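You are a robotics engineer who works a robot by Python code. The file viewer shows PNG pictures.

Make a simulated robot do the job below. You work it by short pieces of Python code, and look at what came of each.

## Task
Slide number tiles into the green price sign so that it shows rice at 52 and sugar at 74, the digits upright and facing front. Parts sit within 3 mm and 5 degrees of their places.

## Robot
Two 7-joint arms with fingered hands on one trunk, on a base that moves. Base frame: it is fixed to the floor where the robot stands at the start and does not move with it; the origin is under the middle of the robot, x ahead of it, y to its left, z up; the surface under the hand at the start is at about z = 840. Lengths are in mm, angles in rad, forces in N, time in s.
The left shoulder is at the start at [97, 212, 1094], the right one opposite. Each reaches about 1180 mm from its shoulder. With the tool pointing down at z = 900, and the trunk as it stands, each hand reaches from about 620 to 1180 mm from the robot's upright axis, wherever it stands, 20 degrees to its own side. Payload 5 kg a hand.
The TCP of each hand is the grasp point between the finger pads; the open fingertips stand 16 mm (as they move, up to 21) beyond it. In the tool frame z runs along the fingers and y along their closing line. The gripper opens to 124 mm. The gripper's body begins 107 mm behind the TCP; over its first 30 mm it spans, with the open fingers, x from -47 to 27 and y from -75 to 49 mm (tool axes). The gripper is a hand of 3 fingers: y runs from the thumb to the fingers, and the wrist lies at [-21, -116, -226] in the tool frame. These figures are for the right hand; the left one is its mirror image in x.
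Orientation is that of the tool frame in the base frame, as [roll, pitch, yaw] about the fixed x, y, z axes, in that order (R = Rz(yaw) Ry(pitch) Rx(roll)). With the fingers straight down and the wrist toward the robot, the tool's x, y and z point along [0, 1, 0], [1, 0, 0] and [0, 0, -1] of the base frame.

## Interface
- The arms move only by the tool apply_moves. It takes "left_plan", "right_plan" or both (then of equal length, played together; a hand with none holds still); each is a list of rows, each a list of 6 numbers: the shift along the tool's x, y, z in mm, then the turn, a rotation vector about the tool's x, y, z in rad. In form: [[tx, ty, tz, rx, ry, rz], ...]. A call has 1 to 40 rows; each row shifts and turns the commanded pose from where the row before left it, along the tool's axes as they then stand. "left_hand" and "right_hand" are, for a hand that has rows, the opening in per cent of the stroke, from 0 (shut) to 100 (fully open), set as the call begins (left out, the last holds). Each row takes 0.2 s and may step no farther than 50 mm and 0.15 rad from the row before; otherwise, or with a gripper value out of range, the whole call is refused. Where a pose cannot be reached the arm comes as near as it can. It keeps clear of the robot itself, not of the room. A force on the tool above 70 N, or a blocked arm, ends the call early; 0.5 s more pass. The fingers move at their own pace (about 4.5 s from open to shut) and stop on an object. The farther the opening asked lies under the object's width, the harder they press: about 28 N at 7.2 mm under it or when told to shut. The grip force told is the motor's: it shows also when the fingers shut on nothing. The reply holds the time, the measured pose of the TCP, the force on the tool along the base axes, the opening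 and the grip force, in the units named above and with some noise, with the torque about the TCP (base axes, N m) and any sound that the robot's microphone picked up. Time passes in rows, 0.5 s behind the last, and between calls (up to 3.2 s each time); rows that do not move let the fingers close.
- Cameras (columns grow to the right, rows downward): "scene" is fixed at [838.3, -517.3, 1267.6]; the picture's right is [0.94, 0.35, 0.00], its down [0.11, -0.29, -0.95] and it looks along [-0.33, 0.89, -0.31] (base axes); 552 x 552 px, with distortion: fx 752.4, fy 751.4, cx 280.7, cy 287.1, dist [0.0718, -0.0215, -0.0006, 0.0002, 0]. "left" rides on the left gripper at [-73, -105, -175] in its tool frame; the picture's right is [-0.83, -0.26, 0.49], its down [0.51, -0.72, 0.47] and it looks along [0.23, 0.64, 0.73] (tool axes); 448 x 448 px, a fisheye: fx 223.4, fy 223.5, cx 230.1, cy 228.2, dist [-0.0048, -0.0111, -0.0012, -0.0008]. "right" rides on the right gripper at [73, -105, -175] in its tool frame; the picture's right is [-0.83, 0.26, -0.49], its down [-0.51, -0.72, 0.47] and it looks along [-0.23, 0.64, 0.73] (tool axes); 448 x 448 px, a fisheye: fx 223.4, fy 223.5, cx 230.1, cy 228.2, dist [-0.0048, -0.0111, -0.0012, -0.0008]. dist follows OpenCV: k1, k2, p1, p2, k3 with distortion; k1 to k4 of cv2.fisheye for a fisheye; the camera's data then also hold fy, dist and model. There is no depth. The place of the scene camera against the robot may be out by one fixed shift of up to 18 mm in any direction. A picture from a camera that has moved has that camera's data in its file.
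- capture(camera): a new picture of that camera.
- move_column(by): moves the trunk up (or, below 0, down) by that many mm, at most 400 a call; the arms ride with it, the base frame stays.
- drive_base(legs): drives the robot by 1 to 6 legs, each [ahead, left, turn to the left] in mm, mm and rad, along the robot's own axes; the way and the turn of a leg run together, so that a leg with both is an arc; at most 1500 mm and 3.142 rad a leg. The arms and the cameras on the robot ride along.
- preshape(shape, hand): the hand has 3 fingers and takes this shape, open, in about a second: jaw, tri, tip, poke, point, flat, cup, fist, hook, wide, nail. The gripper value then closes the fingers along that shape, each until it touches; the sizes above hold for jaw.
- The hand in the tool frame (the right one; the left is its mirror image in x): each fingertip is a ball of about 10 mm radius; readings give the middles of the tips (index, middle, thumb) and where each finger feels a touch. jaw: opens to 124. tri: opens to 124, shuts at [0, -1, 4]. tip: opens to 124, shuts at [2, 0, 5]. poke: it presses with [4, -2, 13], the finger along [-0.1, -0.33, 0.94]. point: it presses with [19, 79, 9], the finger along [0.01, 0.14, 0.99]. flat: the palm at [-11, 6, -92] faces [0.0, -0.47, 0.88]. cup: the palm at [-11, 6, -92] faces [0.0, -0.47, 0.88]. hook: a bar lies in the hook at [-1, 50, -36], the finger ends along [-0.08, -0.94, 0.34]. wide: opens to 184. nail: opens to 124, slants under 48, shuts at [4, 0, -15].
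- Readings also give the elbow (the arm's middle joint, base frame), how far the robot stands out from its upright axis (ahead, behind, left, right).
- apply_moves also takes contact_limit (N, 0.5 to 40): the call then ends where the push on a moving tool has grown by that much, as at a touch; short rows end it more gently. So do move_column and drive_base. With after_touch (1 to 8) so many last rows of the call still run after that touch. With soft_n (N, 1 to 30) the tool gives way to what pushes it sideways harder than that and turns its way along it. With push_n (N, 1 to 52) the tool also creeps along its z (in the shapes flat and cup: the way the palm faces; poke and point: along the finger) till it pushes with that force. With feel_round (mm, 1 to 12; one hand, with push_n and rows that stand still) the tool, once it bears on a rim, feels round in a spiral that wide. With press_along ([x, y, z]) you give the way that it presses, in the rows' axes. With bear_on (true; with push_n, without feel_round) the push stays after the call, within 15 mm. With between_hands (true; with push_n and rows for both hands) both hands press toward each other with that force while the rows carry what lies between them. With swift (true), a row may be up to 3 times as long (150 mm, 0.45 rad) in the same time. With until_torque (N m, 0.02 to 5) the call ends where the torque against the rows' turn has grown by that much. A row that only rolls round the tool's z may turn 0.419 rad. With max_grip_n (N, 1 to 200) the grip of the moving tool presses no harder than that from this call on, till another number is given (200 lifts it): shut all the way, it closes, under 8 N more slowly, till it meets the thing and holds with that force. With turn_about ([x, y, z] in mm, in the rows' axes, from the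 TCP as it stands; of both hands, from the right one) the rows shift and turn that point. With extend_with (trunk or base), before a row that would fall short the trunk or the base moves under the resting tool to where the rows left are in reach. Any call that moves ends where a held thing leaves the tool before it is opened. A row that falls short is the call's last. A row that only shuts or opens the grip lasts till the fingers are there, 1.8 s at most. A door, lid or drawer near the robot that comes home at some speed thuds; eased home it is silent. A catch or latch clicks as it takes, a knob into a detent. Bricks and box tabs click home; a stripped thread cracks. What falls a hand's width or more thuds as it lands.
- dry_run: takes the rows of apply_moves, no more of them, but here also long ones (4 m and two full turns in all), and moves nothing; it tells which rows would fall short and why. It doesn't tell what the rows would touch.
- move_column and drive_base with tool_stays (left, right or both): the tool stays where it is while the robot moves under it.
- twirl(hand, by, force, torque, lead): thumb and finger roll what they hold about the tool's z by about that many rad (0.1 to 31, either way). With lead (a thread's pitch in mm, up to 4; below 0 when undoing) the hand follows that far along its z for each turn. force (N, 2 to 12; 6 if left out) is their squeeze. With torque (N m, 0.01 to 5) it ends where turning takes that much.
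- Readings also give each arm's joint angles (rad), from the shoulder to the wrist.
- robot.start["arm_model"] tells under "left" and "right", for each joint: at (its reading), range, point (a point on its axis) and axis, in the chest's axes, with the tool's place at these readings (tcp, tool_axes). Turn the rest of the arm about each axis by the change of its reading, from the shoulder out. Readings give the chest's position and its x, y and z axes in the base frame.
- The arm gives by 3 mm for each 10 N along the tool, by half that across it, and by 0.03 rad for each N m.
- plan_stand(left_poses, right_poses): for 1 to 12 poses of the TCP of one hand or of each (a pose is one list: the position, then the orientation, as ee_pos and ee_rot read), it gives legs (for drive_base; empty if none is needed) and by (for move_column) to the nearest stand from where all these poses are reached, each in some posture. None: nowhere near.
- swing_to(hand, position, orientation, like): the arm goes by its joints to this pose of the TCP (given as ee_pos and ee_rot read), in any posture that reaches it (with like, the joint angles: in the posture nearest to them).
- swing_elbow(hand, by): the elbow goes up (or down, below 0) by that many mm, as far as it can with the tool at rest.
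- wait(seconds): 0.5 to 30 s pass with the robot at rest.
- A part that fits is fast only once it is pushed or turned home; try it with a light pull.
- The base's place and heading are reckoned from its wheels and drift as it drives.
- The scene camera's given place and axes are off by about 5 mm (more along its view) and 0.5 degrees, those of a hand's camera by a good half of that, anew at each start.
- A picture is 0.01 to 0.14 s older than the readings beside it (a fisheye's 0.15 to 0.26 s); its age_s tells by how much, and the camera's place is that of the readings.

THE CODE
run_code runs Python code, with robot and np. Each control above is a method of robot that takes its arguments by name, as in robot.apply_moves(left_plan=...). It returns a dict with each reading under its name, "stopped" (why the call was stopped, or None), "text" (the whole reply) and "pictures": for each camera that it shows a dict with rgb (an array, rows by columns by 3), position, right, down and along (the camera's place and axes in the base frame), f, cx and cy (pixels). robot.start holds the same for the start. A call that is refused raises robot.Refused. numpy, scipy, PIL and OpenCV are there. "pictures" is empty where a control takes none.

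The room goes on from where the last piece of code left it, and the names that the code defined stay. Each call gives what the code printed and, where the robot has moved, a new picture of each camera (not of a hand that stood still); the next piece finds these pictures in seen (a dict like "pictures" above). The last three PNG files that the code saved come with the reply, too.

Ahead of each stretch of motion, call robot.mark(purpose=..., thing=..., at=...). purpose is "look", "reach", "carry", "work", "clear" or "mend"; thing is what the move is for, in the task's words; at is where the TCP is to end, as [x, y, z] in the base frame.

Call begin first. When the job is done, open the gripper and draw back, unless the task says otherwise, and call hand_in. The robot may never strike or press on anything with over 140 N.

Request:
begin()

```text
The code runs in /workdir/runs/start0.
clock: 0.0
left_ee_pos: [644.8, 465.9, 1097.5]
left_ee_rot: [-3.14, 0.0, 1.572]
left_force: [0.4, -1.2, 0.6]
left_ft_torque: [-0.01, 0.02, 0.01]
left_gripper_width: 123.4
left_gripper_force: 0.0
left_shape: jaw
left_fingertips: [[-8.7, 71.0, 4.1], [15.9, 70.6, 4.9], [-0.2, -71.1, 1.6]]
left_joint angles: [1.508, 1.103, -0.099, 1.991, 1.206, -1.892, 0.442]
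left_elbow: [291.6, 639.4, 983.7]
right_ee_pos: [772.5, -71.7, 1169.2]
right_ee_rot: [3.141, -0.001, 1.571]
right_force: [0.0, 0.4, 0.2]
right_ft_torque: [0.0, 0.0, 0.0]
right_gripper_width: 123.8
right_gripper_force: 0.2
right_shape: jaw
right_fingertips: [[9.1, 70.9, 3.5], [-16.2, 72.6, 4.6], [0.2, -72.8, 2.2]]
right_joint angles: [2.136, 0.45, -0.803, 1.749, 0.965, -2.011, 0.911]
right_elbow: [542.3, -397.9, 1094.2]
trunk travel left (down, up): [-283.0, 280.0]
robot x, y, heading: [0.3, 2.8, -0.003]
stands out: [868.0, 296.0, 730.0, 490.0]
chest position: [80.7, 0.9, 1105.4]
chest axes: [[0.8115, 0.0, -0.5843], [0.0, 1.0, 0.0], [0.5843, 0.0, 0.8115]]
at 0 s; pictures: scene, right, left
```

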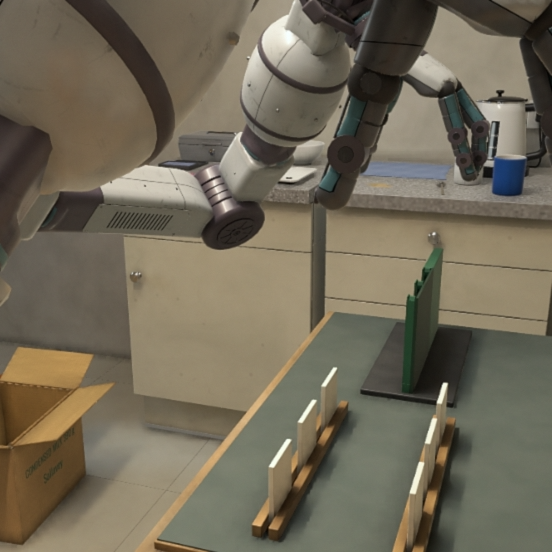

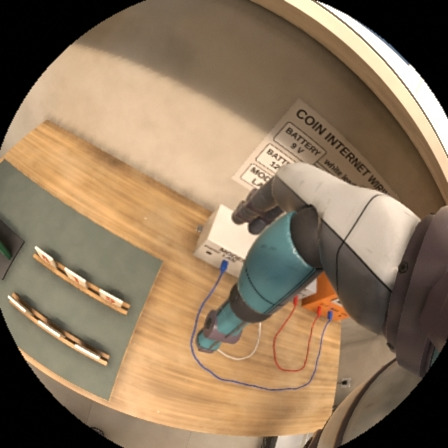

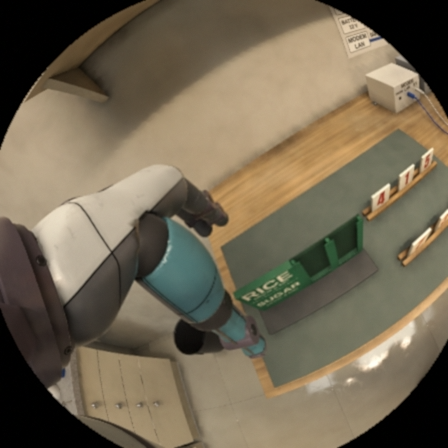

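```python
import cv2, json
from PIL import Image
S=robot.start
print(S.keys())
for k,p in S['pictures'].items():
    print(k,{a:(b if a!='rgb' else b.shape) for a,b in p.items()})
print(S['arm_model'])
def save(rgb,name,box=None,scale=1):
    if box: rgb=rgb[box[1]:box[3],box[0]:box[2]]
    im=cv2.resize(np.ascontiguousarray(rgb).astype(np.uint8),None,fx=scale,fy=scale,interpolation=cv2.INTER_CUBIC)
    Image.fromarray(im).save(name)
P=S['pictures']
save(P['scene']['rgb'],'a.png',(230,220,552,552),3)
save(P['left']['rgb'],'b.png',(220,120,448,348),4.5)
save(P['right']['rgb'],'c.png',(0,210,180,390),5.5)
```

```text
dict_keys(['stopped', 'text', 'clock', 'left_ee_pos', 'left_ee_rot', 'left_force', 'left_ft_torque', 'left_gripper_width', 'left_gripper_force', 'left_shape', 'left_fingertips', 'left_joint angles', 'left_elbow', 'right_ee_pos', 'right_ee_rot', 'right_force', 'right_ft_torque', 'right_gripper_width', 'right_gripper_force', 'right_shape', 'right_fingertips', 'right_joint angles', 'right_elbow', 'trunk travel left (down, up)', 'robot x, y, heading', 'stands out', 'chest position', 'chest axes', 'pictures', 'arm_model'])
scene {'position': array([ 838.3, -517.3, 1267.6]), 'right': array([0.9357, 0.3528, 0.    ]), 'down': array([ 0.1108, -0.2938, -0.9494]), 'along': array([-0.3349,  0.8884, -0.314 ]), 'f': 752.4, 'cx': 280.7, 'cy': 287.1, 'fy': 751.4, 'dist': array([ 0.0718, -0.0215, -0.0006,  0.0002,  0.    ]), 'model': 'radial', 'age_s': 0.121, 'rgb': (552, 552, 3)}
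right {'position': array([ 666.8,    2.2, 1343.3]), 'right': array([ 0.261 , -0.8302,  0.4927]), 'down': array([-0.7225, -0.5065, -0.4706]), 'along': array([ 0.6402, -0.2331, -0.7319]), 'f': 223.4, 'cx': 230.1, 'cy': 228.2, 'fy': 223.5, 'dist': array([-0.0048, -0.0111, -0.0012, -0.0008]), 'model': 'fisheye', 'age_s': 0.177, 'rgb': (448, 448, 3)}
left {'position': array([ 540.3,  393.2, 1272.4]), 'right': array([-0.261 , -0.8307, -0.4918]), 'down': array([-0.7221,  0.506 , -0.4717]), 'along': array([ 0.6407,  0.232 , -0.7319]), 'f': 223.4, 'cx': 230.1, 'cy': 228.2, 'fy': 223.5, 'dist': array([-0.0048, -0.0111, -0.0012, -0.0008]), 'model': 'fisheye', 'age_s': 0.168, 'rgb': (448, 448, 3)}
{'left': {'at': [1.50831, 1.10357, -0.09879, 1.99125, 1.20637, -1.89176, 0.44157], 'range': [[-1.15192, 2.96706], [-0.40143, 2.56563], [-2.56563, 2.56563], [0.03491, 2.51327], [-2.86234, 2.86234], [-2.00713, 2.00713], [-3.00197, 3.00197]], 'point': [[20.0, 127.9, 0.0], [20.0, 211.7, 0.0], [84.5, 339.9, -4.0], [240.4, 637.3, 22.0], [250.8, 608.6, 164.6], [236.8, 487.0, 438.8], [289.3, 487.0, 422.5]], 'axis': [[0.0, -1.0, 0.0], [0.0625, 0.0, 0.998], [-0.4495, -0.8928, 0.0281], [0.8806, -0.4482, -0.1539], [0.0465, 0.405, -0.9131], [-0.1269, -0.9043, -0.4076], [-0.9549, 0.0001, 0.297]], 'slides': [False, False, False, False, False, False, False], 'tcp': [462.5, 465.6, 323.3], 'tool_axes': [[0.0, 1.0, -0.0006], [0.8118, 0.0003, 0.5839], [0.5839, -0.0004, -0.8118]]}, 'right': {'at': [2.13716, 0.45064, -0.80303, 1.74952, 0.96534, -2.0101, 0.91019], 'range': [[-1.15192, 2.96706], [-0.40143, 2.56563], [-2.56563, 2.56563], [0.03491, 2.51327], [-2.86234, 2.86234], [-2.00713, 2.00713], [-3.00197, 3.00197]], 'point': [[20.0, -128.0, 0.0], [20.0, -211.7, 0.0], [129.0, -274.2, 69.3], [379.5, -396.8, 258.1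], [371.6, -307.1, 372.8], [299.0, -92.5, 569.9], [351.6, -92.5, 553.6]], 'axis': [[0.0, -1.0, 0.0], [0.5365, 0.0, -0.8439], [0.7597, -0.4355, 0.4829], [-0.6413, -0.6252, 0.4448], [-0.2415, 0.7147, 0.6564], [0.234, -0.6136, 0.7542], [0.9551, -0.0001, -0.2964]], 'slides': [False, False, False, False, False, False, False], 'tcp': [524.8, -71.2, 454.5], 'tool_axes': [[0.0001, 1.0, 0.0], [0.8115, -0.0001, 0.5844], [0.5844, -0.0001, -0.8115]]}}
at 0 s; pictures: a.png, b.png, c.png
```

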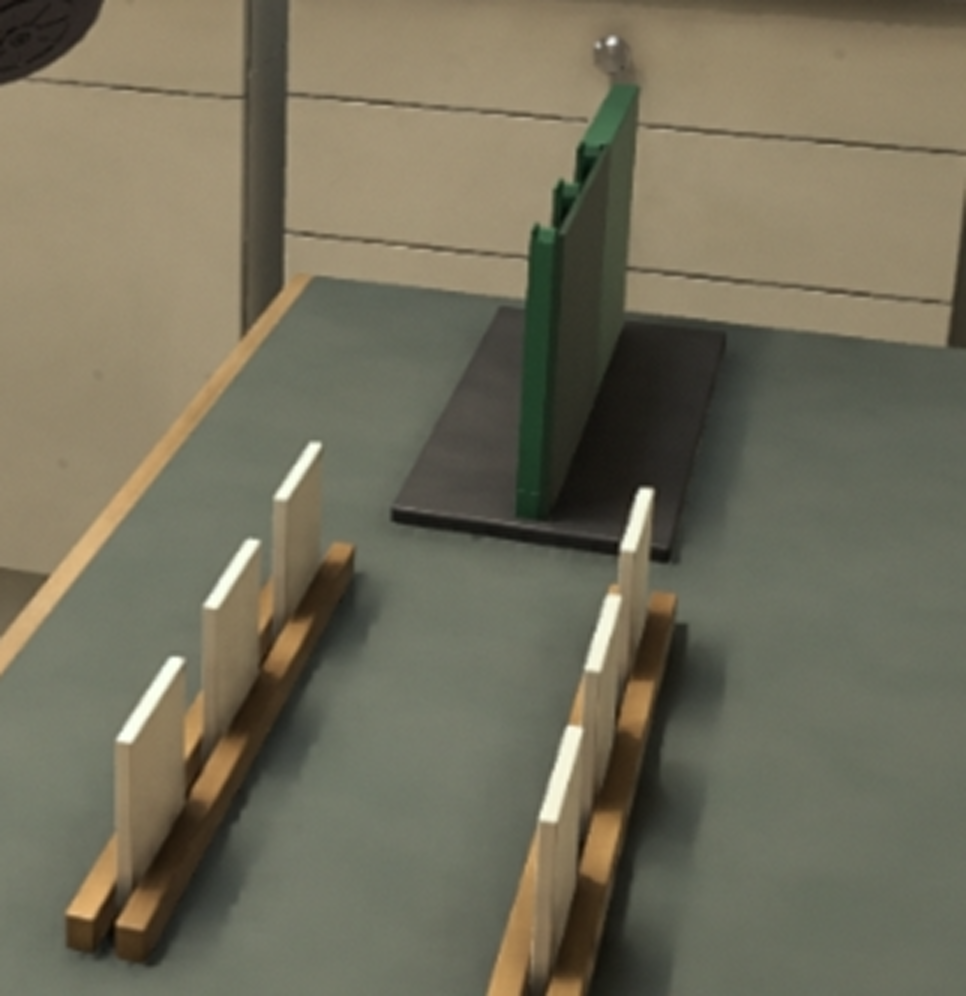

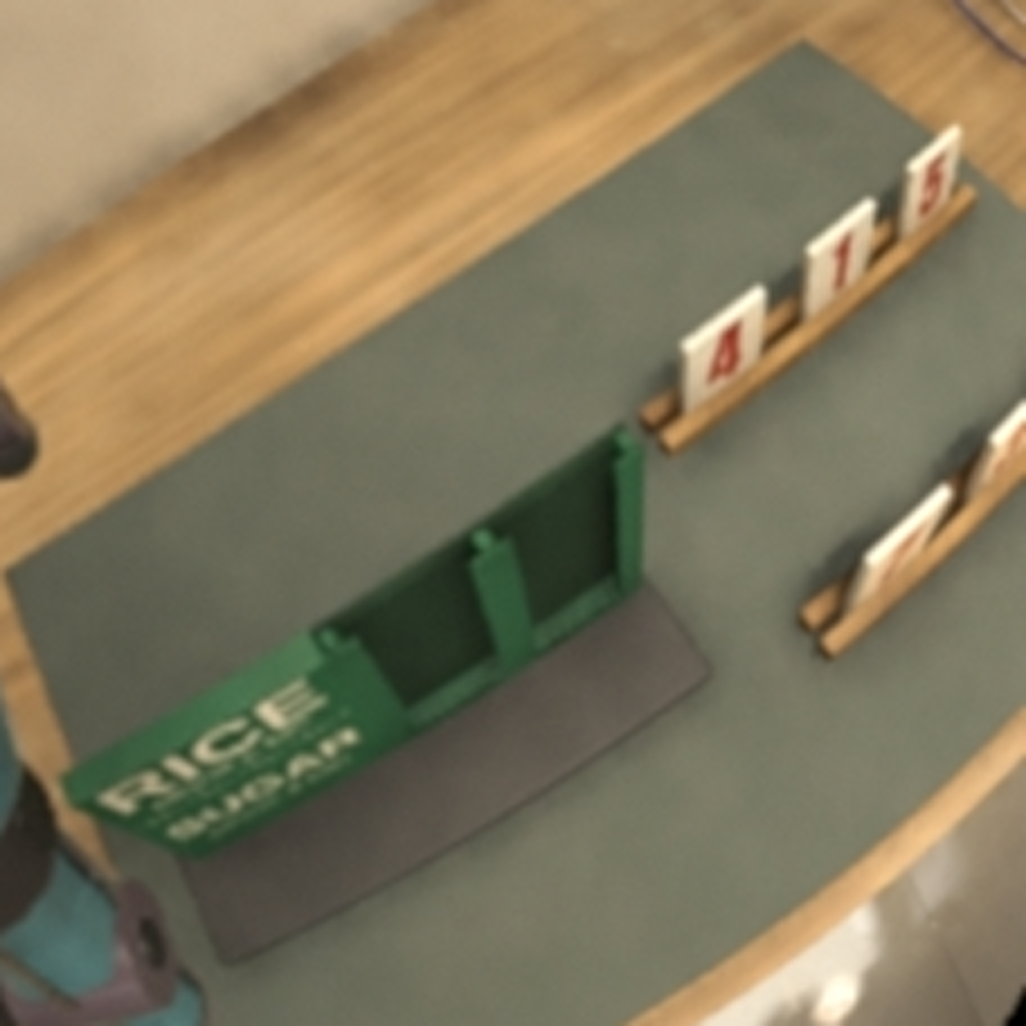

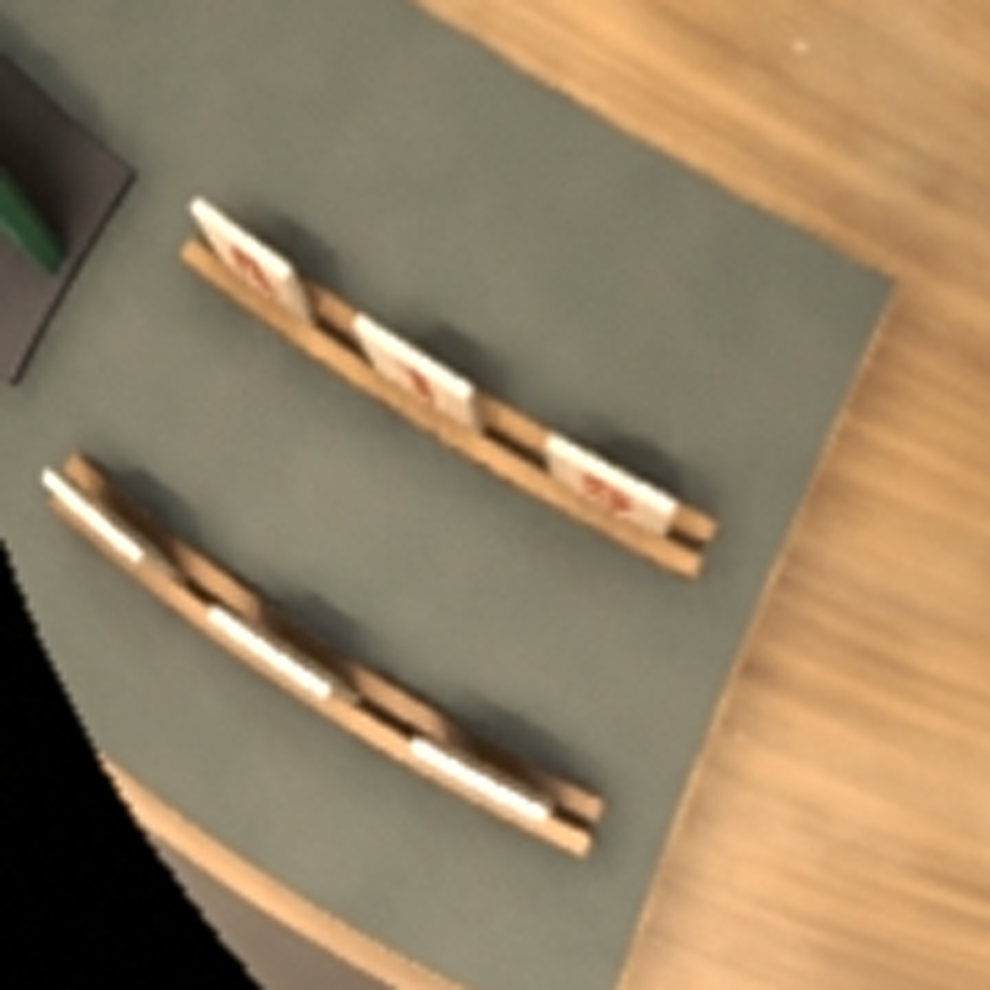

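```python
from scipy.spatial.transform import Rotation as Rot
from scipy.optimize import least_squares
def camR(p):
    R=np.array([p['right'],p['down'],p['along']],float)
    u,s,vt=np.linalg.svd(R); return u@vt
def Kof(p): return np.array([[p['f'],0,p['cx']],[0,p['fy'],p['cy']],[0,0,1.]])
def proj(p,X):
    X=np.atleast_2d(np.array(X,float)); c=(X-p['position'])@camR(p).T
    d=p['dist']
    if p['model']=='fisheye':
        r=np.hypot(c[:,0],c[:,1])+1e-12; th=np.arctan2(r,c[:,2])
        td=th*(1+d[0]*th**2+d[1]*th**4+d[2]*th**6+d[3]*th**8)
        x=c[:,0]/r*td;y=c[:,1]/r*td
    else:
        a=c[:,0]/c[:,2];b=c[:,1]/c[:,2];r2=a*a+b*b
        k=1+d[0]*r2+d[1]*r2**2+d[4]*r2**3
        x=a*k+2*d[2]*a*b+d[3]*(r2+2*a*a);y=b*k+d[2]*(r2+2*b*b)+2*d[3]*a*b
    return np.stack([p['f']*x+p['cx'],p['fy']*y+p['cy']],1)
def ray(p,uv):
    uv=np.array(uv,float).reshape(1,1,2)
    if p['model']=='fisheye':
        x=(uv[0,0,0]-p['cx'])/p['f'];y=(uv[0,0,1]-p['cy'])/p['fy'];td=np.hypot(x,y);th=td;d=p['dist']
        for i in range(30): th=td/(1+d[0]*th**2+d[1]*th**4+d[2]*th**6+d[3]*th**8)
        v=np.array([np.sin(th)*x/td,np.sin(th)*y/td,np.cos(th)])
    else:
        n=cv2.undistortPoints(uv,Kof(p),np.array(p['dist'],float))[0,0]; v=np.array([n[0],n[1],1.])
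    v=camR(p).T@v
    return np.array(p['position'],float),v/np.linalg.norm(v)
def onz(p,uv,z):
    o,d=ray(p,uv); return o+d*(z-o[2])/d[2]
def tri(obs):
    A=np.zeros((3,3));b=np.zeros(3);rs=[ray(p,uv) for p,uv in obs]
    for o,d in rs:
        M=np.eye(3)-np.outer(d,d);A+=M;b+=M@o
    X=np.linalg.solve(A,b)
    return X,[float(np.linalg.norm(np.cross(X-o,d))) for o,d in rs]
def unz(uv,box,s): return ((uv[0]+.5)/s-.5+box[0],(uv[1]+.5)/s-.5+box[1])
np.set_printoptions(precision=1,suppress=True,linewidth=150)
sc=lambda u,v:(P['scene'],unz((u,v),(230,220),3))
le=lambda u,v:(P['left'],unz((u,v),(220,120),4.5))
ri=lambda u,v:(P['right'],unz((u,v),(0,210),5.5))
pts={
'4L':[sc(645,490),le(683,343),ri(196,203)],
'4R':[sc(629,547),le(763,288),ri(291,273)],
'1L':[sc(612,597),le(806,246),ri(359,320)],
'1R':[sc(594,668),le(871,200),ri(471,389)],
'5L':[sc(573,729),le(908,165),ri(550,441)],
'5R':[sc(549,820),le(958,128),ri(674,507)],
'aL':[sc(315,445),le(866,562),ri(46,476)],
'aR':[sc(281,497),le(946,487),ri(139,555)],
'bL':[sc(252,542),le(992,440),ri(212,614)],
'bR':[sc(210,607),ri(327,691)],
'cL':[sc(176,660),ri(414,747)],
'cR':[sc(125,741),ri(547,814)],
'baseFR':[sc(393,510),le(712,667),ri(14,380)],
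'baseBR':[sc(670,550),ri(134,174)],
'baseFL':[sc(500,308),le(228,963)],
'topR':[sc(548,230),le(623,435)],
'topM':[sc(570,187),le(483,538)],
'topL':[sc(594,148),le(328,636)],
'topFarFront':[sc(614,86),le(74,806)],
'topFarBack':[sc(638,87),le(62,778)],
}
for k,o in pts.items():
    X,e=tri(o); print(k,X,np.array(e))
```

```text
4L [741.5 226.9 916.2] [3.2 1.7 2.4]
4R [743.1 178.1 916.5] [4.2 3.  2.5]
1L [745.  145.2 916.4] [1.8 0.9 1.8]
1R [746.8  97.  916.4] [2.9 2.4 1.5]
5L [747.6  63.  916.4] [1.6 0.3 1.3]
5R [749.3  15.  915.8] [2.4 1.9 0.8]
aL [621.6 223.5 915. ] [3.1 2.5 3.1]
aR [623.9 174.7 916.5] [2.7 2.5 2.7]
bL [624.9 140.9 915.6] [2.1 1.8 2.2]
bR [628.4  90.4 919.3] [0.1 0.1]
cL [629.   57.  918.3] [0.3 0.3]
cR [631.7   9.2 918.3] [0.5 0.5]
baseFR [636.5 285.2 863.1] [3.  2.6 2.7]
baseBR [743.9 285.4 866.6] [3.5 3.5]
baseFL [626.2 519.9 865.6] [4.3 4.3]
topR [688.5 299.1 985.2] [3.2 3.2]
topM [685.3 357.  984.3] [3.8 3.8]
topL [684.1 415.4 983.6] [4.3 4.3]
topFarFront [674.1 516.1 983.4] [5.8 5.8]
topFarBack [685.2 517.1 983.7] [5.6 5.6]
at 0 s; pictures: none, as the robot has not moved
```

```python
def cap(cam,n=6):
    ps=[]
    for i in range(n):
        r=robot.capture(camera=cam); ps.append(r['pictures'][cam])
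    p=dict(ps[0]); p['rgb']=np.mean([q['rgb'].astype(float) for q in ps],0)
    for k in ('position','right','down','along'): p[k]=np.mean([q[k] for q in ps],0)
    p['r']=r
    return p
L0=cap('left');R0=cap('right');S0=cap('scene')
print(L0['r']['text'])
def rect(p,o,u,v,w,h,s=5):
    # o top-left, u right, v down
    g=np.mgrid[0:int(h*s),0:int(w*s)]
    X=np.array(o)+np.outer((g[1].ravel()+.5)/s,u)+np.outer((g[0].ravel()+.5)/s,v)
    uv=proj(p,X).astype(np.float32).reshape(g.shape[1],g.shape[2],2)
    return np.clip(cv2.remap(p['rgb'].astype(np.float32),uv[...,0],uv[...,1],cv2.INTER_CUBIC),0,255).astype(np.uint8)
u=np.array([0.042,-1,0]);u/=np.linalg.norm(u)
ims=[rect(L0,[617.5,250,935],u,[0,0,-1],270,90,4),rect(L0,[737.5,250,935],u,[0,0,-1],270,90,4),rect(R0,[737.5,250,935],u,[0,0,-1],270,90,4)]
Image.fromarray(np.vstack(ims)).save('a.png')
Image.fromarray(rect(L0,[672,540,1005],u,[0,0,-1],270,160,4)).save('b.png')
save(S0['rgb'],'c.png',(380,235,470,405),6)
```

```text
taken
at 0 s; pictures: a.png, b.png, c.png
```

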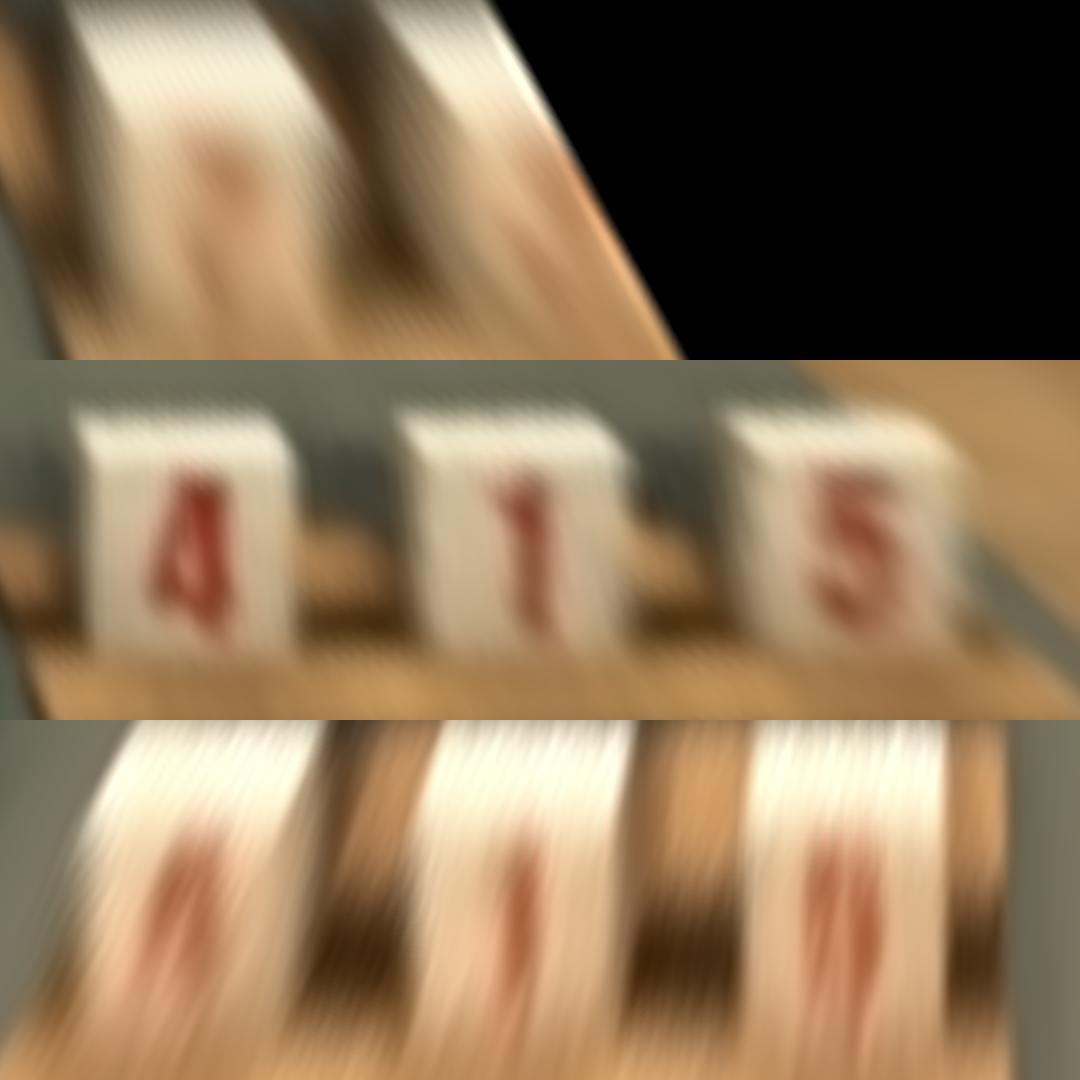

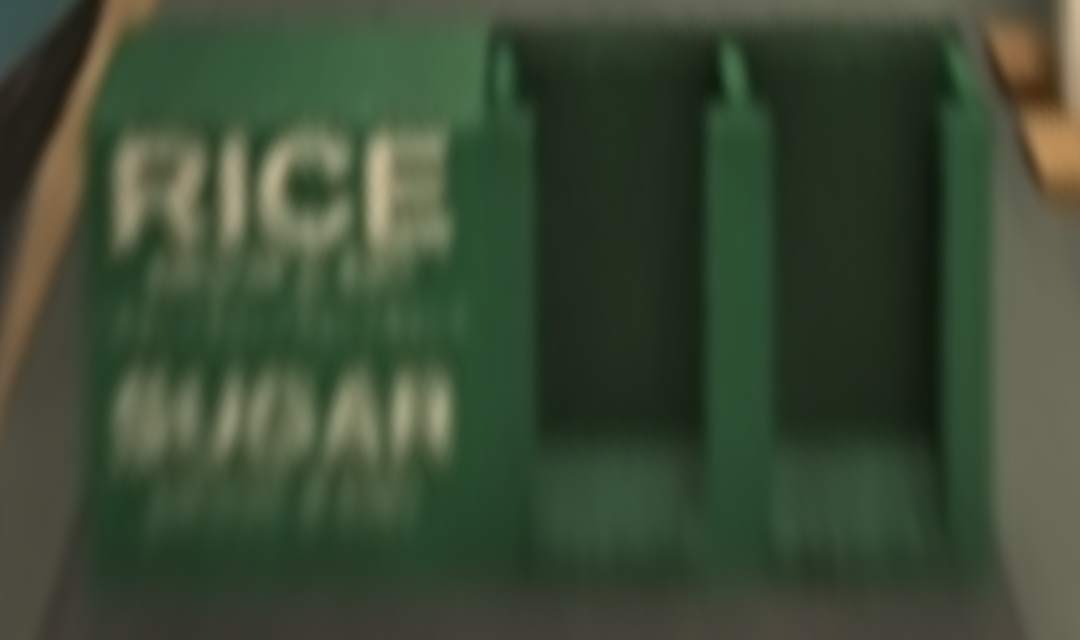

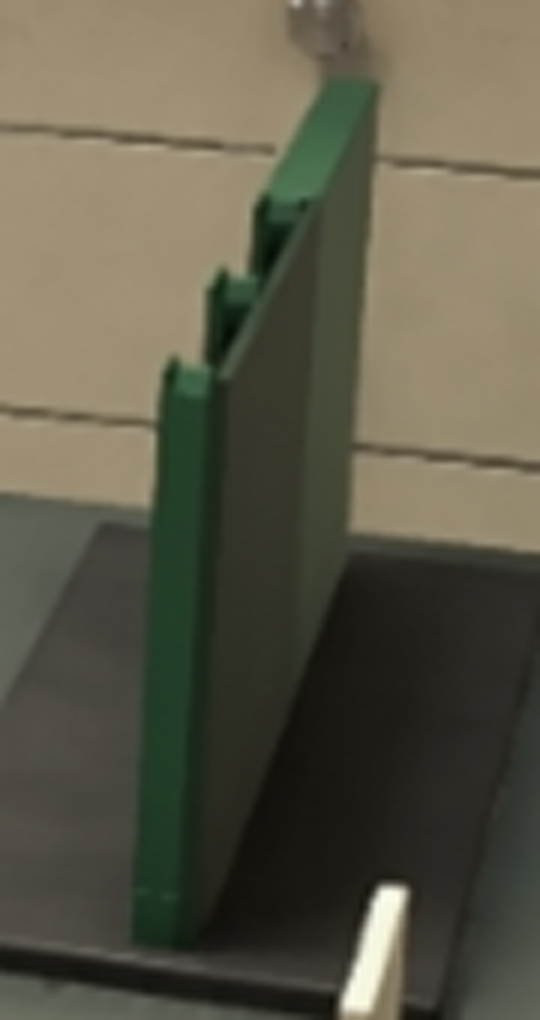

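```python
from scipy.spatial.transform import Slerp
def Rdown(yaw=0.042,tilt=0.,roll=0.):
    # tilt about tool x, roll about tool y
    return Rot.from_euler('xyz',[np.pi,0,np.pi/2+yaw])*Rot.from_rotvec([tilt,0,0])*Rot.from_rotvec([0,roll,0])
cmd={'p':np.array(S['left_ee_pos'],float),'R':Rot.from_euler('xyz',S['left_ee_rot'])}
def rows_from(poses,p0=None,R0_=None):
    p=cmd['p'] if p0 is None else p0; R=cmd['R'] if R0_ is None else R0_
    rows=[]
    for q,Q in poses:
        q=np.array(q,float)
        rows.append([float(a) for a in np.r_[R.inv().apply(q-p),(R.inv()*Q).as_rotvec()]]);p,R=q,Q
    return rows
Rg=Rdown()
for name,t in dict(a=(622,199),b=(626,116),c=(630,33),t4=(742,202),t5=(748,39)).items():
    ps=[([t[0],230,1040],Rg),([*t,970],Rg),([*t,910],Rg),([*t,970],Rg),([t[0],230,1060],Rg),([685,386,1060],Rg),([685,386,1000],Rg)]
    print(name,robot.dry_run(left_plan=rows_from(ps))['text'])
```

```text
a every row is in reach
left fingertips at the last pose, as now bent (base frame): [[757.0, 380.0, 997.0], [756.0, 405.0, 996.0], [614.0, 383.0, 999.0]]
b every row is in reach
left fingertips at the last pose, as now bent (base frame): [[757.0, 380.0, 997.0], [756.0, 405.0, 996.0], [614.0, 383.0, 999.0]]
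c every row is in reach
left fingertips at the last pose, as now bent (base frame): [[757.0, 380.0, 997.0], [756.0, 405.0, 996.0], [614.0, 383.0, 999.0]]
t4 every row is in reach
left fingertips at the last pose, as now bent (base frame): [[757.0, 380.0, 997.0], [756.0, 405.0, 996.0], [614.0, 383.0, 999.0]]
t5 every row is in reach
left fingertips at the last pose, as now bent (base frame): [[757.0, 380.0, 997.0], [756.0, 405.0, 996.0], [614.0, 383.0, 999.0]]
at 0 s; pictures: scene
```

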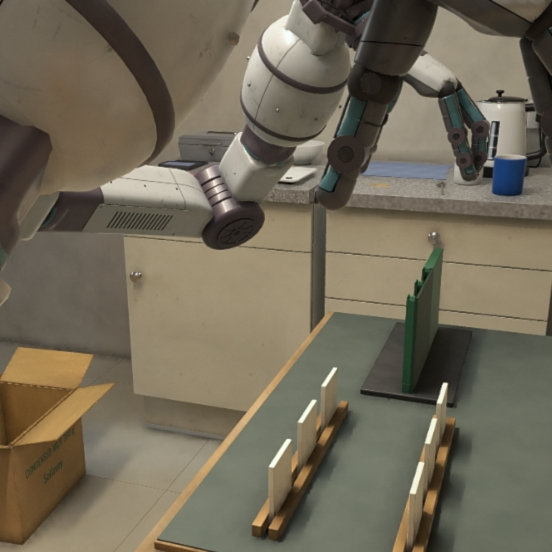

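```python
def curve(pts,rad=40):
    pts=[np.array(p,float) for p in pts]; out=[pts[0]]
    for i in range(1,len(pts)-1):
        a,b,c=pts[i-1],pts[i],pts[i+1]
        rr=rad[i-1] if hasattr(rad,'__len__') else rad
        la,lc=np.linalg.norm(a-b),np.linalg.norm(c-b)
        ra=min(rr,la*(1 if i==1 else .5));rc=min(rr,lc*(1 if i==len(pts)-2 else .5))
        s=b+(a-b)/la*ra;e=b+(c-b)/lc*rc
        for t in np.linspace(0,1,25): out.append((1-t)**2*s+2*t*(1-t)*b+t*t*e)
    out.append(pts[-1]); return np.array(out)
def plan(way,R=None,step=32,rad=40,nmin=2):
    C=curve([cmd['p']]+list(way),rad); s=np.r_[0,np.cumsum(np.linalg.norm(np.diff(C,axis=0),axis=1)+1e-9)]
    R=cmd['R'] if R is None else R
    ang=np.linalg.norm((cmd['R'].inv()*R).as_rotvec())
    n=max(nmin,int(np.ceil(s[-1]/step*1.3)),int(np.ceil(ang/0.08)))
    w=np.sin(np.pi*(np.arange(n)+.5)/n)**.5; f=np.cumsum(w)/w.sum(); f=np.clip(f,0,1)
    sl=Slerp([0,1],Rot.concatenate([cmd['R'],R]))
    return [(np.array([np.interp(a*s[-1],s,C[:,k]) for k in range(3)]),sl(a)) for a in f]
log=[]
def show(r):
    for k in ('stopped','clock','left_ee_pos','left_ee_rot','left_force','left_ft_torque','left_gripper_width','left_gripper_force','left_fingertips'):
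        print(k,r.get(k) if not isinstance(r.get(k),np.ndarray) else r.get(k).tolist())
def play(ps,still=0,quiet=False,**kw):
    rows=rows_from(ps)+[[0.]*6]*still
    r=robot.apply_moves(left_plan=rows,**kw)
    if r['stopped']:
        cmd['p']=np.array(r['left_ee_pos'],float);cmd['R']=Rot.from_euler('xyz',r['left_ee_rot'])
    elif ps: cmd['p'],cmd['R']=np.array(ps[-1][0],float),ps[-1][1]
    log.append(r)
    if not quiet: print('\n'.join(l for l in r['text'].split('\n') if not l.startswith('right_')));print('cmd',cmd['p'])
    return r
robot.mark(purpose='reach',thing='number tile 7',at=[622,197,955])
r=play(plan([(622,197,1060),(622,197,955)],Rg,rad=90),left_hand=35)
```

```text
clock: 3.5
left_ee_pos: [620.9, 197.1, 955.4]
left_ee_rot: [3.14, -0.002, 1.613]
left_force: [0.2, 0.3, 0.3]
left_ft_torque: [0.02, -0.01, -0.01]
left_gripper_width: 43.6
left_gripper_force: 0.0
left_shape: jaw
left_fingertips: [[-8.5, 31.2, 5.1], [15.6, 31.6, 5.7], [0.0, -31.9, 2.5]]
left_joint angles: [1.843, 1.011, -0.93, 2.363, 1.042, -1.74, 1.18]
left_elbow: [363.6, 601.7, 1017.0]
left joints allow a turn about the tool's z of: [4.189, -1.745]
trunk travel left (down, up): [-283.0, 280.0]
robot x, y, heading: [0.3, 2.8, -0.003]
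stands out: [868.0, 296.0, 689.0, 489.0]
chest position: [80.7, 1.0, 1105.4]
chest axes: [[0.8115, -0.0001, -0.5844], [0.0, 1.0, -0.0001], [0.5844, 0.0001, 0.8115]]
cmd [622. 197. 955.]
at 4 s; pictures: scene, left
```

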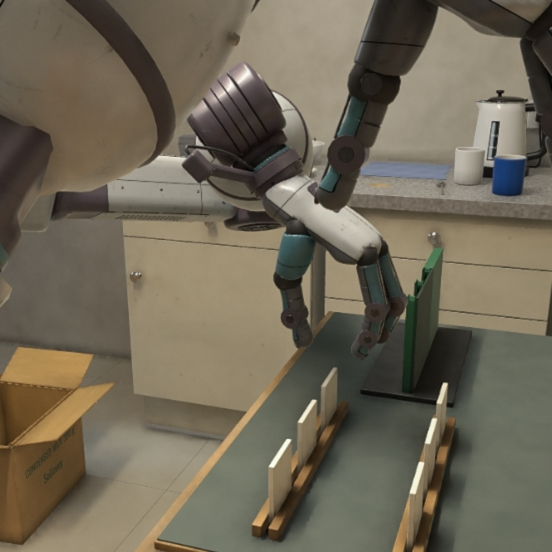

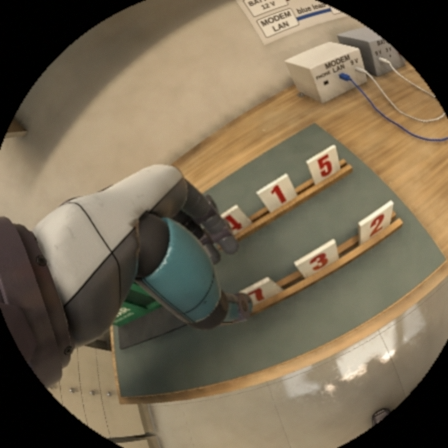

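```python
def save(rgb,name,box=None,scale=1,pts=None,gam=1):
    if box: rgb=rgb[box[1]:box[3],box[0]:box[2]]
    else: box=(0,0)
    im=cv2.resize(np.ascontiguousarray(rgb).astype(np.float32),None,fx=scale,fy=scale,interpolation=cv2.INTER_CUBIC)
    im=(255*(np.clip(im,0,255)/255)**gam).astype(np.uint8)
    if pts is not None:
        for q in pts:
            cv2.circle(im,(int(round((q[0]-box[0]+.5)*scale-.5)),int(round((q[1]-box[1]+.5)*scale-.5))),2,(255,0,255),-1)
    Image.fromarray(im).save(name)
L1=cap('left');S1=cap('scene')
print(L1['r'].keys())
def tips(r): return np.array(r['left_ee_pos'])+Rot.from_euler('xyz',r['left_ee_rot']).apply(np.array(r['left_fingertips']))
r1=r
print(tips(r1))
save(S1['rgb'],'a.png',(260,290,460,490),5,proj(S1,tips(r1)),.8)
save(L1['rgb'],'b.png',(200,130,410,340),5,proj(L1,tips(r1)),.9)
save(S1['rgb'],'c.png',(245,360,465,552),5)
```

```text
dict_keys(['stopped', 'text', 'taken', 'pictures'])
[[652.4 189.9 950.3]
 [651.8 214.  949.8]
 [589.  195.8 952.8]]
at 4 s; pictures: a.png, b.png, c.png
```

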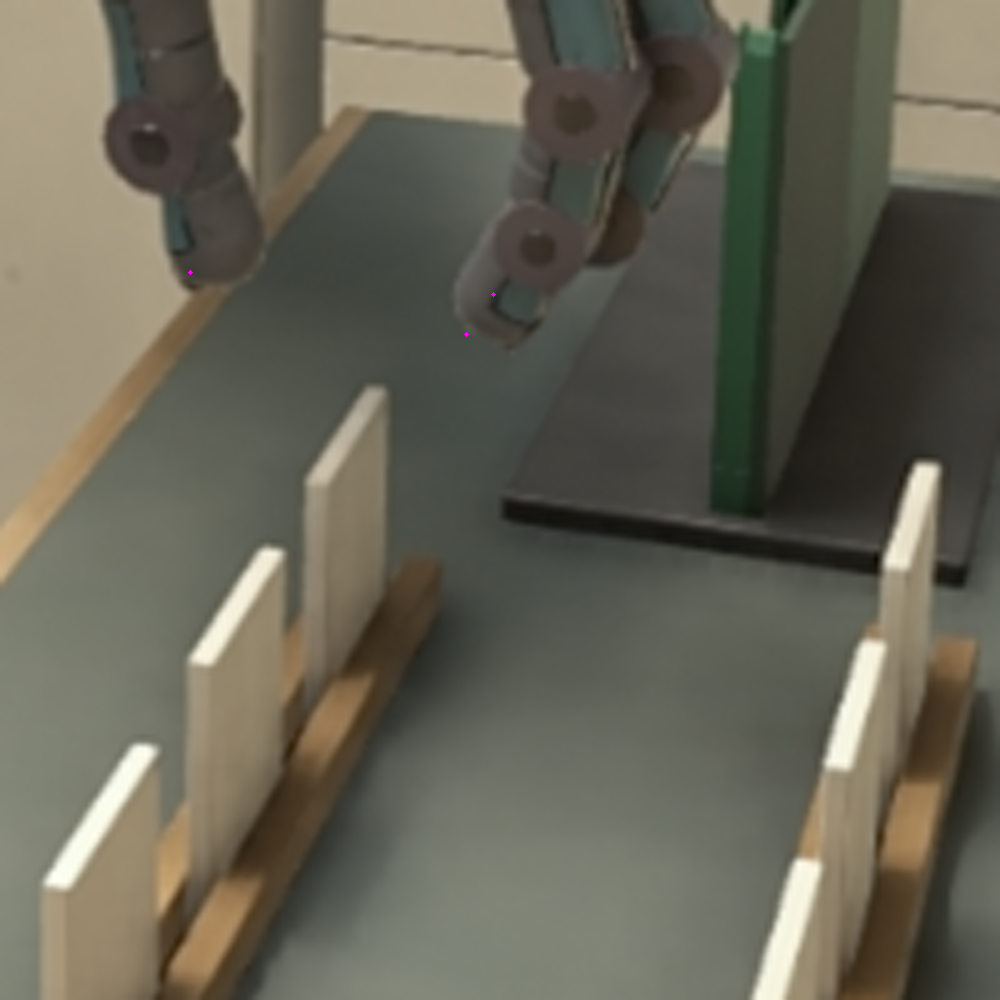

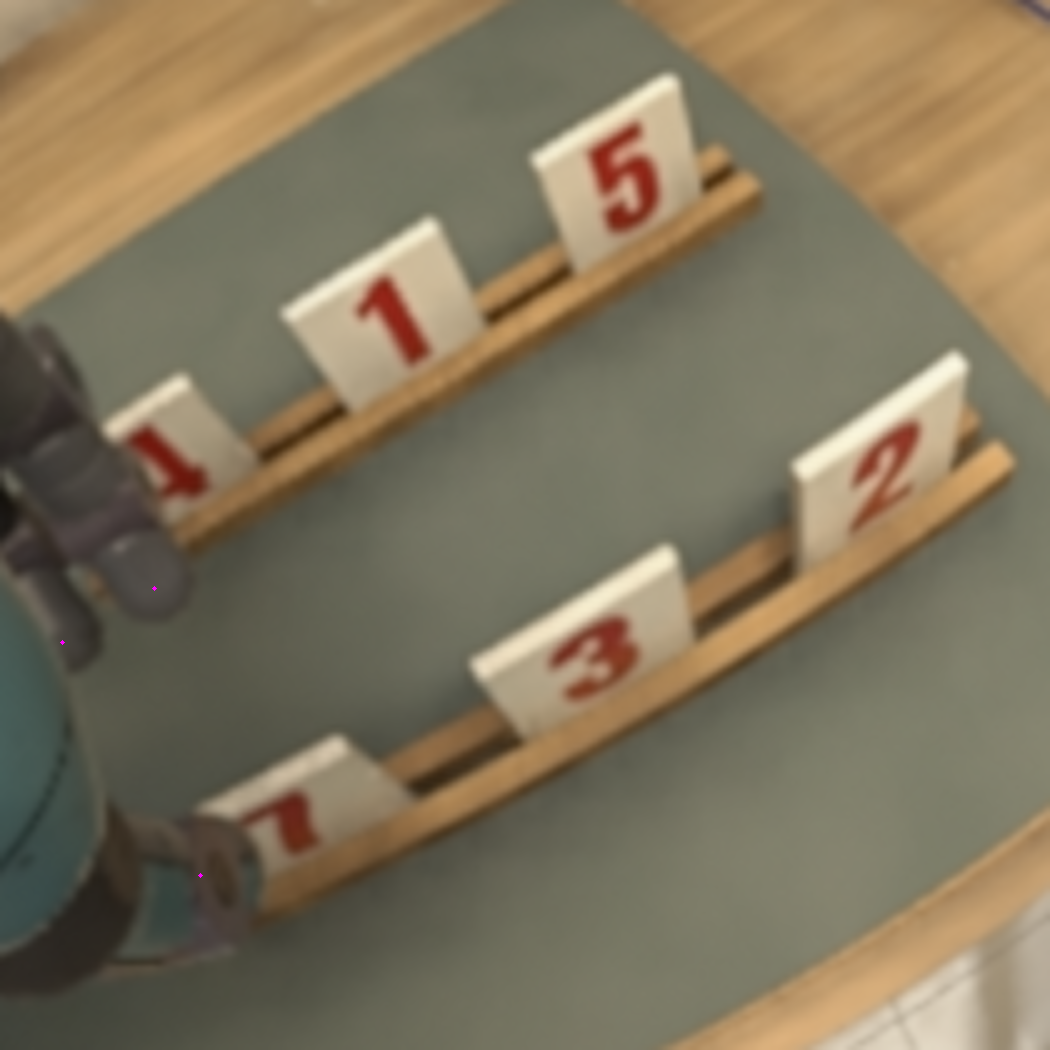

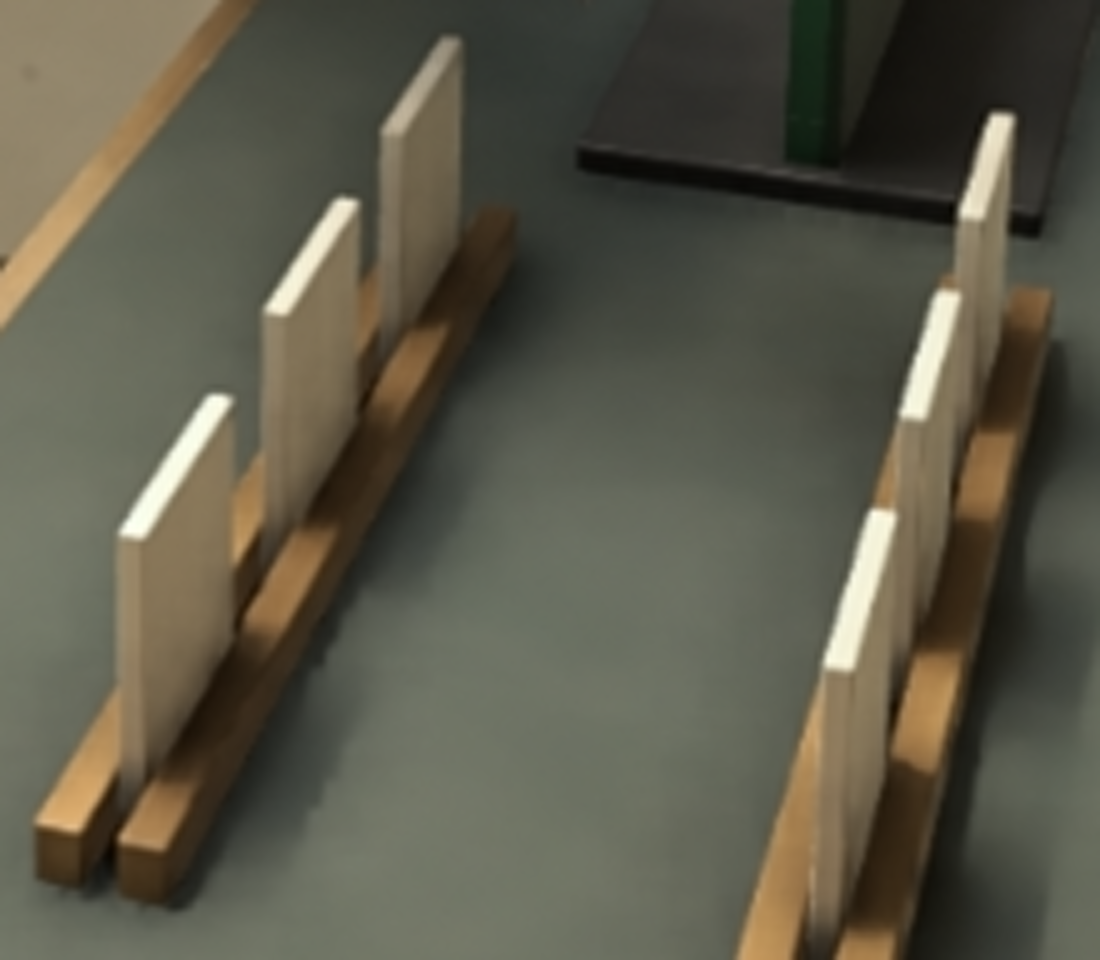

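```python
def adj(p,v):
    # v: shift (camera axes), rotvec (camera axes)
    q=dict(p);R=camR(p)
    q['position']=np.array(p['position'])+R.T@v[:3]
    R2=(R.T@Rot.from_rotvec(v[3:]).as_matrix()).T
    q['right'],q['down'],q['along']=R2
    return q
O=[] # (name,cam,pic,uv,sigma)
def add(cam,p,box,s,d,sig):
    for k,uv in d.items(): O.append((k,cam,p,np.array(unz(uv,box,s)),sig))
add('scene',S1,(245,360),5,{'7L':(452,38),'7R':(391,135),'3L':(348,200),'3R':(275,316),'2L':(220,397),'2R':(131,538),'4L':(1003,115),'4R':(969,219),'1L':(948,293),'1R':(912,419),'5L':(883,512),'5R':(839,669),'baseFR':(579,150),'baseBR':(1042,217),'rackFR':(36,826)},.35)
add('left',L1,(200,130),5,{'5L':(535,158),'5R':(672,77),'1L':(286,315),'1R':(433,221),'4R':(186,378),'2L':(797,468),'2R':(961,358),'3L':(475,667),'3R':(671,550),'7R':(342,739),'rackFR':(1016,462)},.4)
add('left',L0,(220,120),4.5,{'4L':(683,343),'4R':(763,288),'1L':(806,246),'1R':(871,200),'5L':(908,165),'5R':(958,128),'7L':(866,562),'7R':(946,487),'3L':(992,440),'baseFR':(712,667),'baseFL':(228,963)},.6)
add('right',R0,(0,210),5.5,{'4L':(196,203),'4R':(291,273),'1L':(359,320),'1R':(471,389),'5L':(550,441),'5R':(674,507),'7L':(46,476),'7R':(139,555),'3L':(212,614),'3R':(327,691),'2L':(414,747),'2R':(547,814),'baseFR':(12,379),'baseBR':(132,174)},.6)
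add('scene',S0,(230,220),3,{'baseFL':(500,308)},.7)
add('scene',S1,(260,290),5,{'idx1':(495,303),'th1':(220,248)},1.2)
add('left',L1,(200,130),5,{'idx1':(150,582)},1.)
fixed={'idx1':tips(r1)[0],'th1':tips(r1)[2]}
def bundle():
    names=sorted({o[0] for o in O}-set(fixed))
    X0=np.array([tri([(o[2],o[3]) for o in O if o[0]==n])[0] for n in names])
    ci={'scene':0,'left':1,'right':2}
    pri=np.r_[[10,10,12],[.008]*3,[2]*3,[.005]*3,[2]*3,[.005]*3]
    def f(x):
        X=dict(zip(names,x[18:].reshape(-1,3)));X.update(fixed);res=[x[:18]/pri];cache={}
        for n,c,p,uv,sg in O:
            if id(p) not in cache: cache[id(p)]=adj(p,x[6*ci[c]:6*ci[c]+6])
            res.append((proj(cache[id(p)],X[n])[0]-uv)/sg)
        zs=np.array([X[t+e][2] for t in '732415' for e in 'LR']);res.append((zs-zs.mean())/.3)
        return np.concatenate(res)
    s=least_squares(f,np.r_[np.zeros(18),X0.ravel()],x_scale=np.r_[pri,np.ones(X0.size)])
    print('rms',np.sqrt(np.mean(s.fun**2)))
    return {c:s.x[6*i:6*i+6] for c,i in ci.items()},dict(zip(names,s.x[18:].reshape(-1,3)))
CAL,X=bundle()
for c,v in CAL.items(): print(c,v[:3],np.degrees(v[3:]).round(2).tolist())
for n,v in X.items(): print(n,v)
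for t in '732415':
    d=X[t+'L']-X[t+'R'];print(t,(X[t+'L']+X[t+'R'])/2,np.linalg.norm(d).round(1),np.arctan2(-d[0],d[1]).round(3))
d=X['baseFL']-X['baseFR'];print(np.arctan2(-d[0],d[1]));d=X['baseBR']-X['baseFR'];print(np.arctan2(d[1],d[0]))
```

```text
rms 0.49644078939204683
scene [-2.8  5.3  5. ] [-0.11, -0.19, 0.17]
left [-0.1  0.2 -0.5] [-0.19, 0.13, 0.41]
right [ 1.   1.4 -2.8] [-0.33, -0.07, 0.05]
1L [740.6 144.8 910.6]
1R [742.7  95.7 910.5]
2L [623.4  57.7 910.8]
2R [625.1   8.8 910.5]
3L [620.5 140.5 910.7]
3R [622.3  91.2 910.5]
4L [737.9 227.2 910.7]
4R [739.1 177.8 910.5]
5L [743.7  61.8 910.8]
5R [745.7  13.  910.6]
7L [617.2 224.  910.6]
7R [619.4 173.3 910.5]
baseBR [739.8 291.1 856.5]
baseFL [622.2 522.6 856.9]
baseFR [631.4 286.1 857.1]
rackFR [614.2  -9.  862.3]
7 [618.3 198.7 910.6] 50.7 0.044
3 [621.4 115.8 910.6] 49.3 0.038
2 [624.2  33.2 910.7] 49.0 0.035
4 [738.5 202.5 910.6] 49.4 0.023
1 [741.6 120.3 910.6] 49.1 0.042
5 [744.7  37.4 910.7] 48.8 0.041
0.0388033098048943
0.0456866650456775
at 4 s; pictures: none, as the robot has not moved
```

```python
Rg=Rdown(0.039)
robot.mark(purpose='reach',thing='number tile 7',at=[619.3,197,902.5])
r=play(plan([(619.3,197,902.5)],Rg,step=16),left_hand=18,quiet=True);print(r['stopped'],r['left_ee_pos'],r['left_force'])
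if not r['stopped'] and np.linalg.norm(r['left_force'])<3:
    r=play([],still=3,left_hand=0,max_grip_n=10)
```

```text
None [620.9, 196.6, 903.4] [0.0, 0.7, -0.3]
clock: 7.0
left_ee_pos: [621.1, 196.5, 903.6]
left_ee_rot: [3.14, -0.002, 1.613]
left_force: [0.9, 0.1, -0.7]
left_mean force: [-0.07, -0.03, 0.14]
left_ft_torque: [0.0, 0.02, 0.01]
left_gripper_width: 2.2
left_gripper_force: 9.7
left_shape: jaw
left_fingertips: [[-7.2, 9.6, 5.5], [15.5, 9.8, 4.5], [-0.3, -12.2, 3.3]]
left_touch: [[-8.3, 0.5, 4.5], [14.6, 2.3, 4.3], [-0.1, -4.3, 3.2]]
left_joint angles: [1.747, 1.028, -0.969, 2.386, 0.937, -1.677, 1.194]
left_elbow: [351.3, 606.2, 994.8]
left joints allow a turn about the tool's z of: [4.189, -1.571]
trunk travel left (down, up): [-283.0, 280.0]
robot x, y, heading: [0.3, 2.8, -0.003]
stands out: [868.0, 296.0, 693.0, 490.0]
chest position: [80.7, 0.9, 1105.4]
chest axes: [[0.8114, 0.0, -0.5844], [0.0, 1.0, 0.0], [0.5844, 0.0, 0.8114]]
cmd [619.3 197.  902.5]
at 7 s; pictures: scene, left
```

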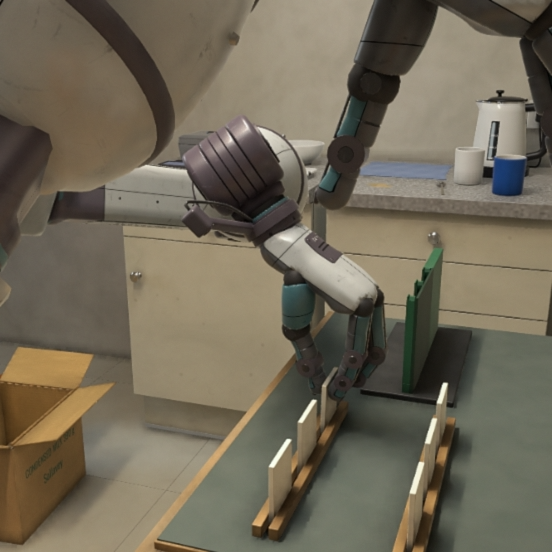

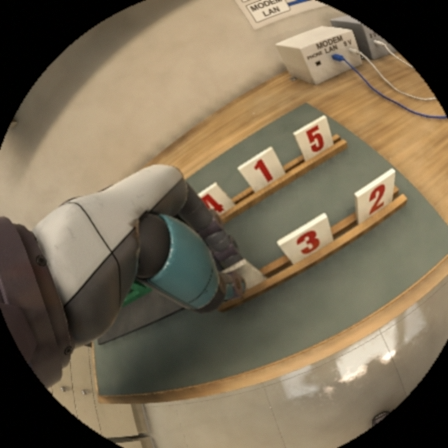

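```python
r2=r
L2=cap('left');S2=cap('scene')
save(S2['rgb'],'a.png',(285,340,385,440),9,proj(adj(S2,CAL['scene']),tips(r2)),.8)
Sav=dict(S0);Sav['rgb']=(S0['rgb']+S2['rgb'])/2
save(Sav['rgb'],'b.png',(398,242,452,310),15,None,.7)
save(L0['rgb'],'c.png',(280,205,385,290),10,None,.7)
```

```text
at 7 s; pictures: a.png, b.png, c.png
```

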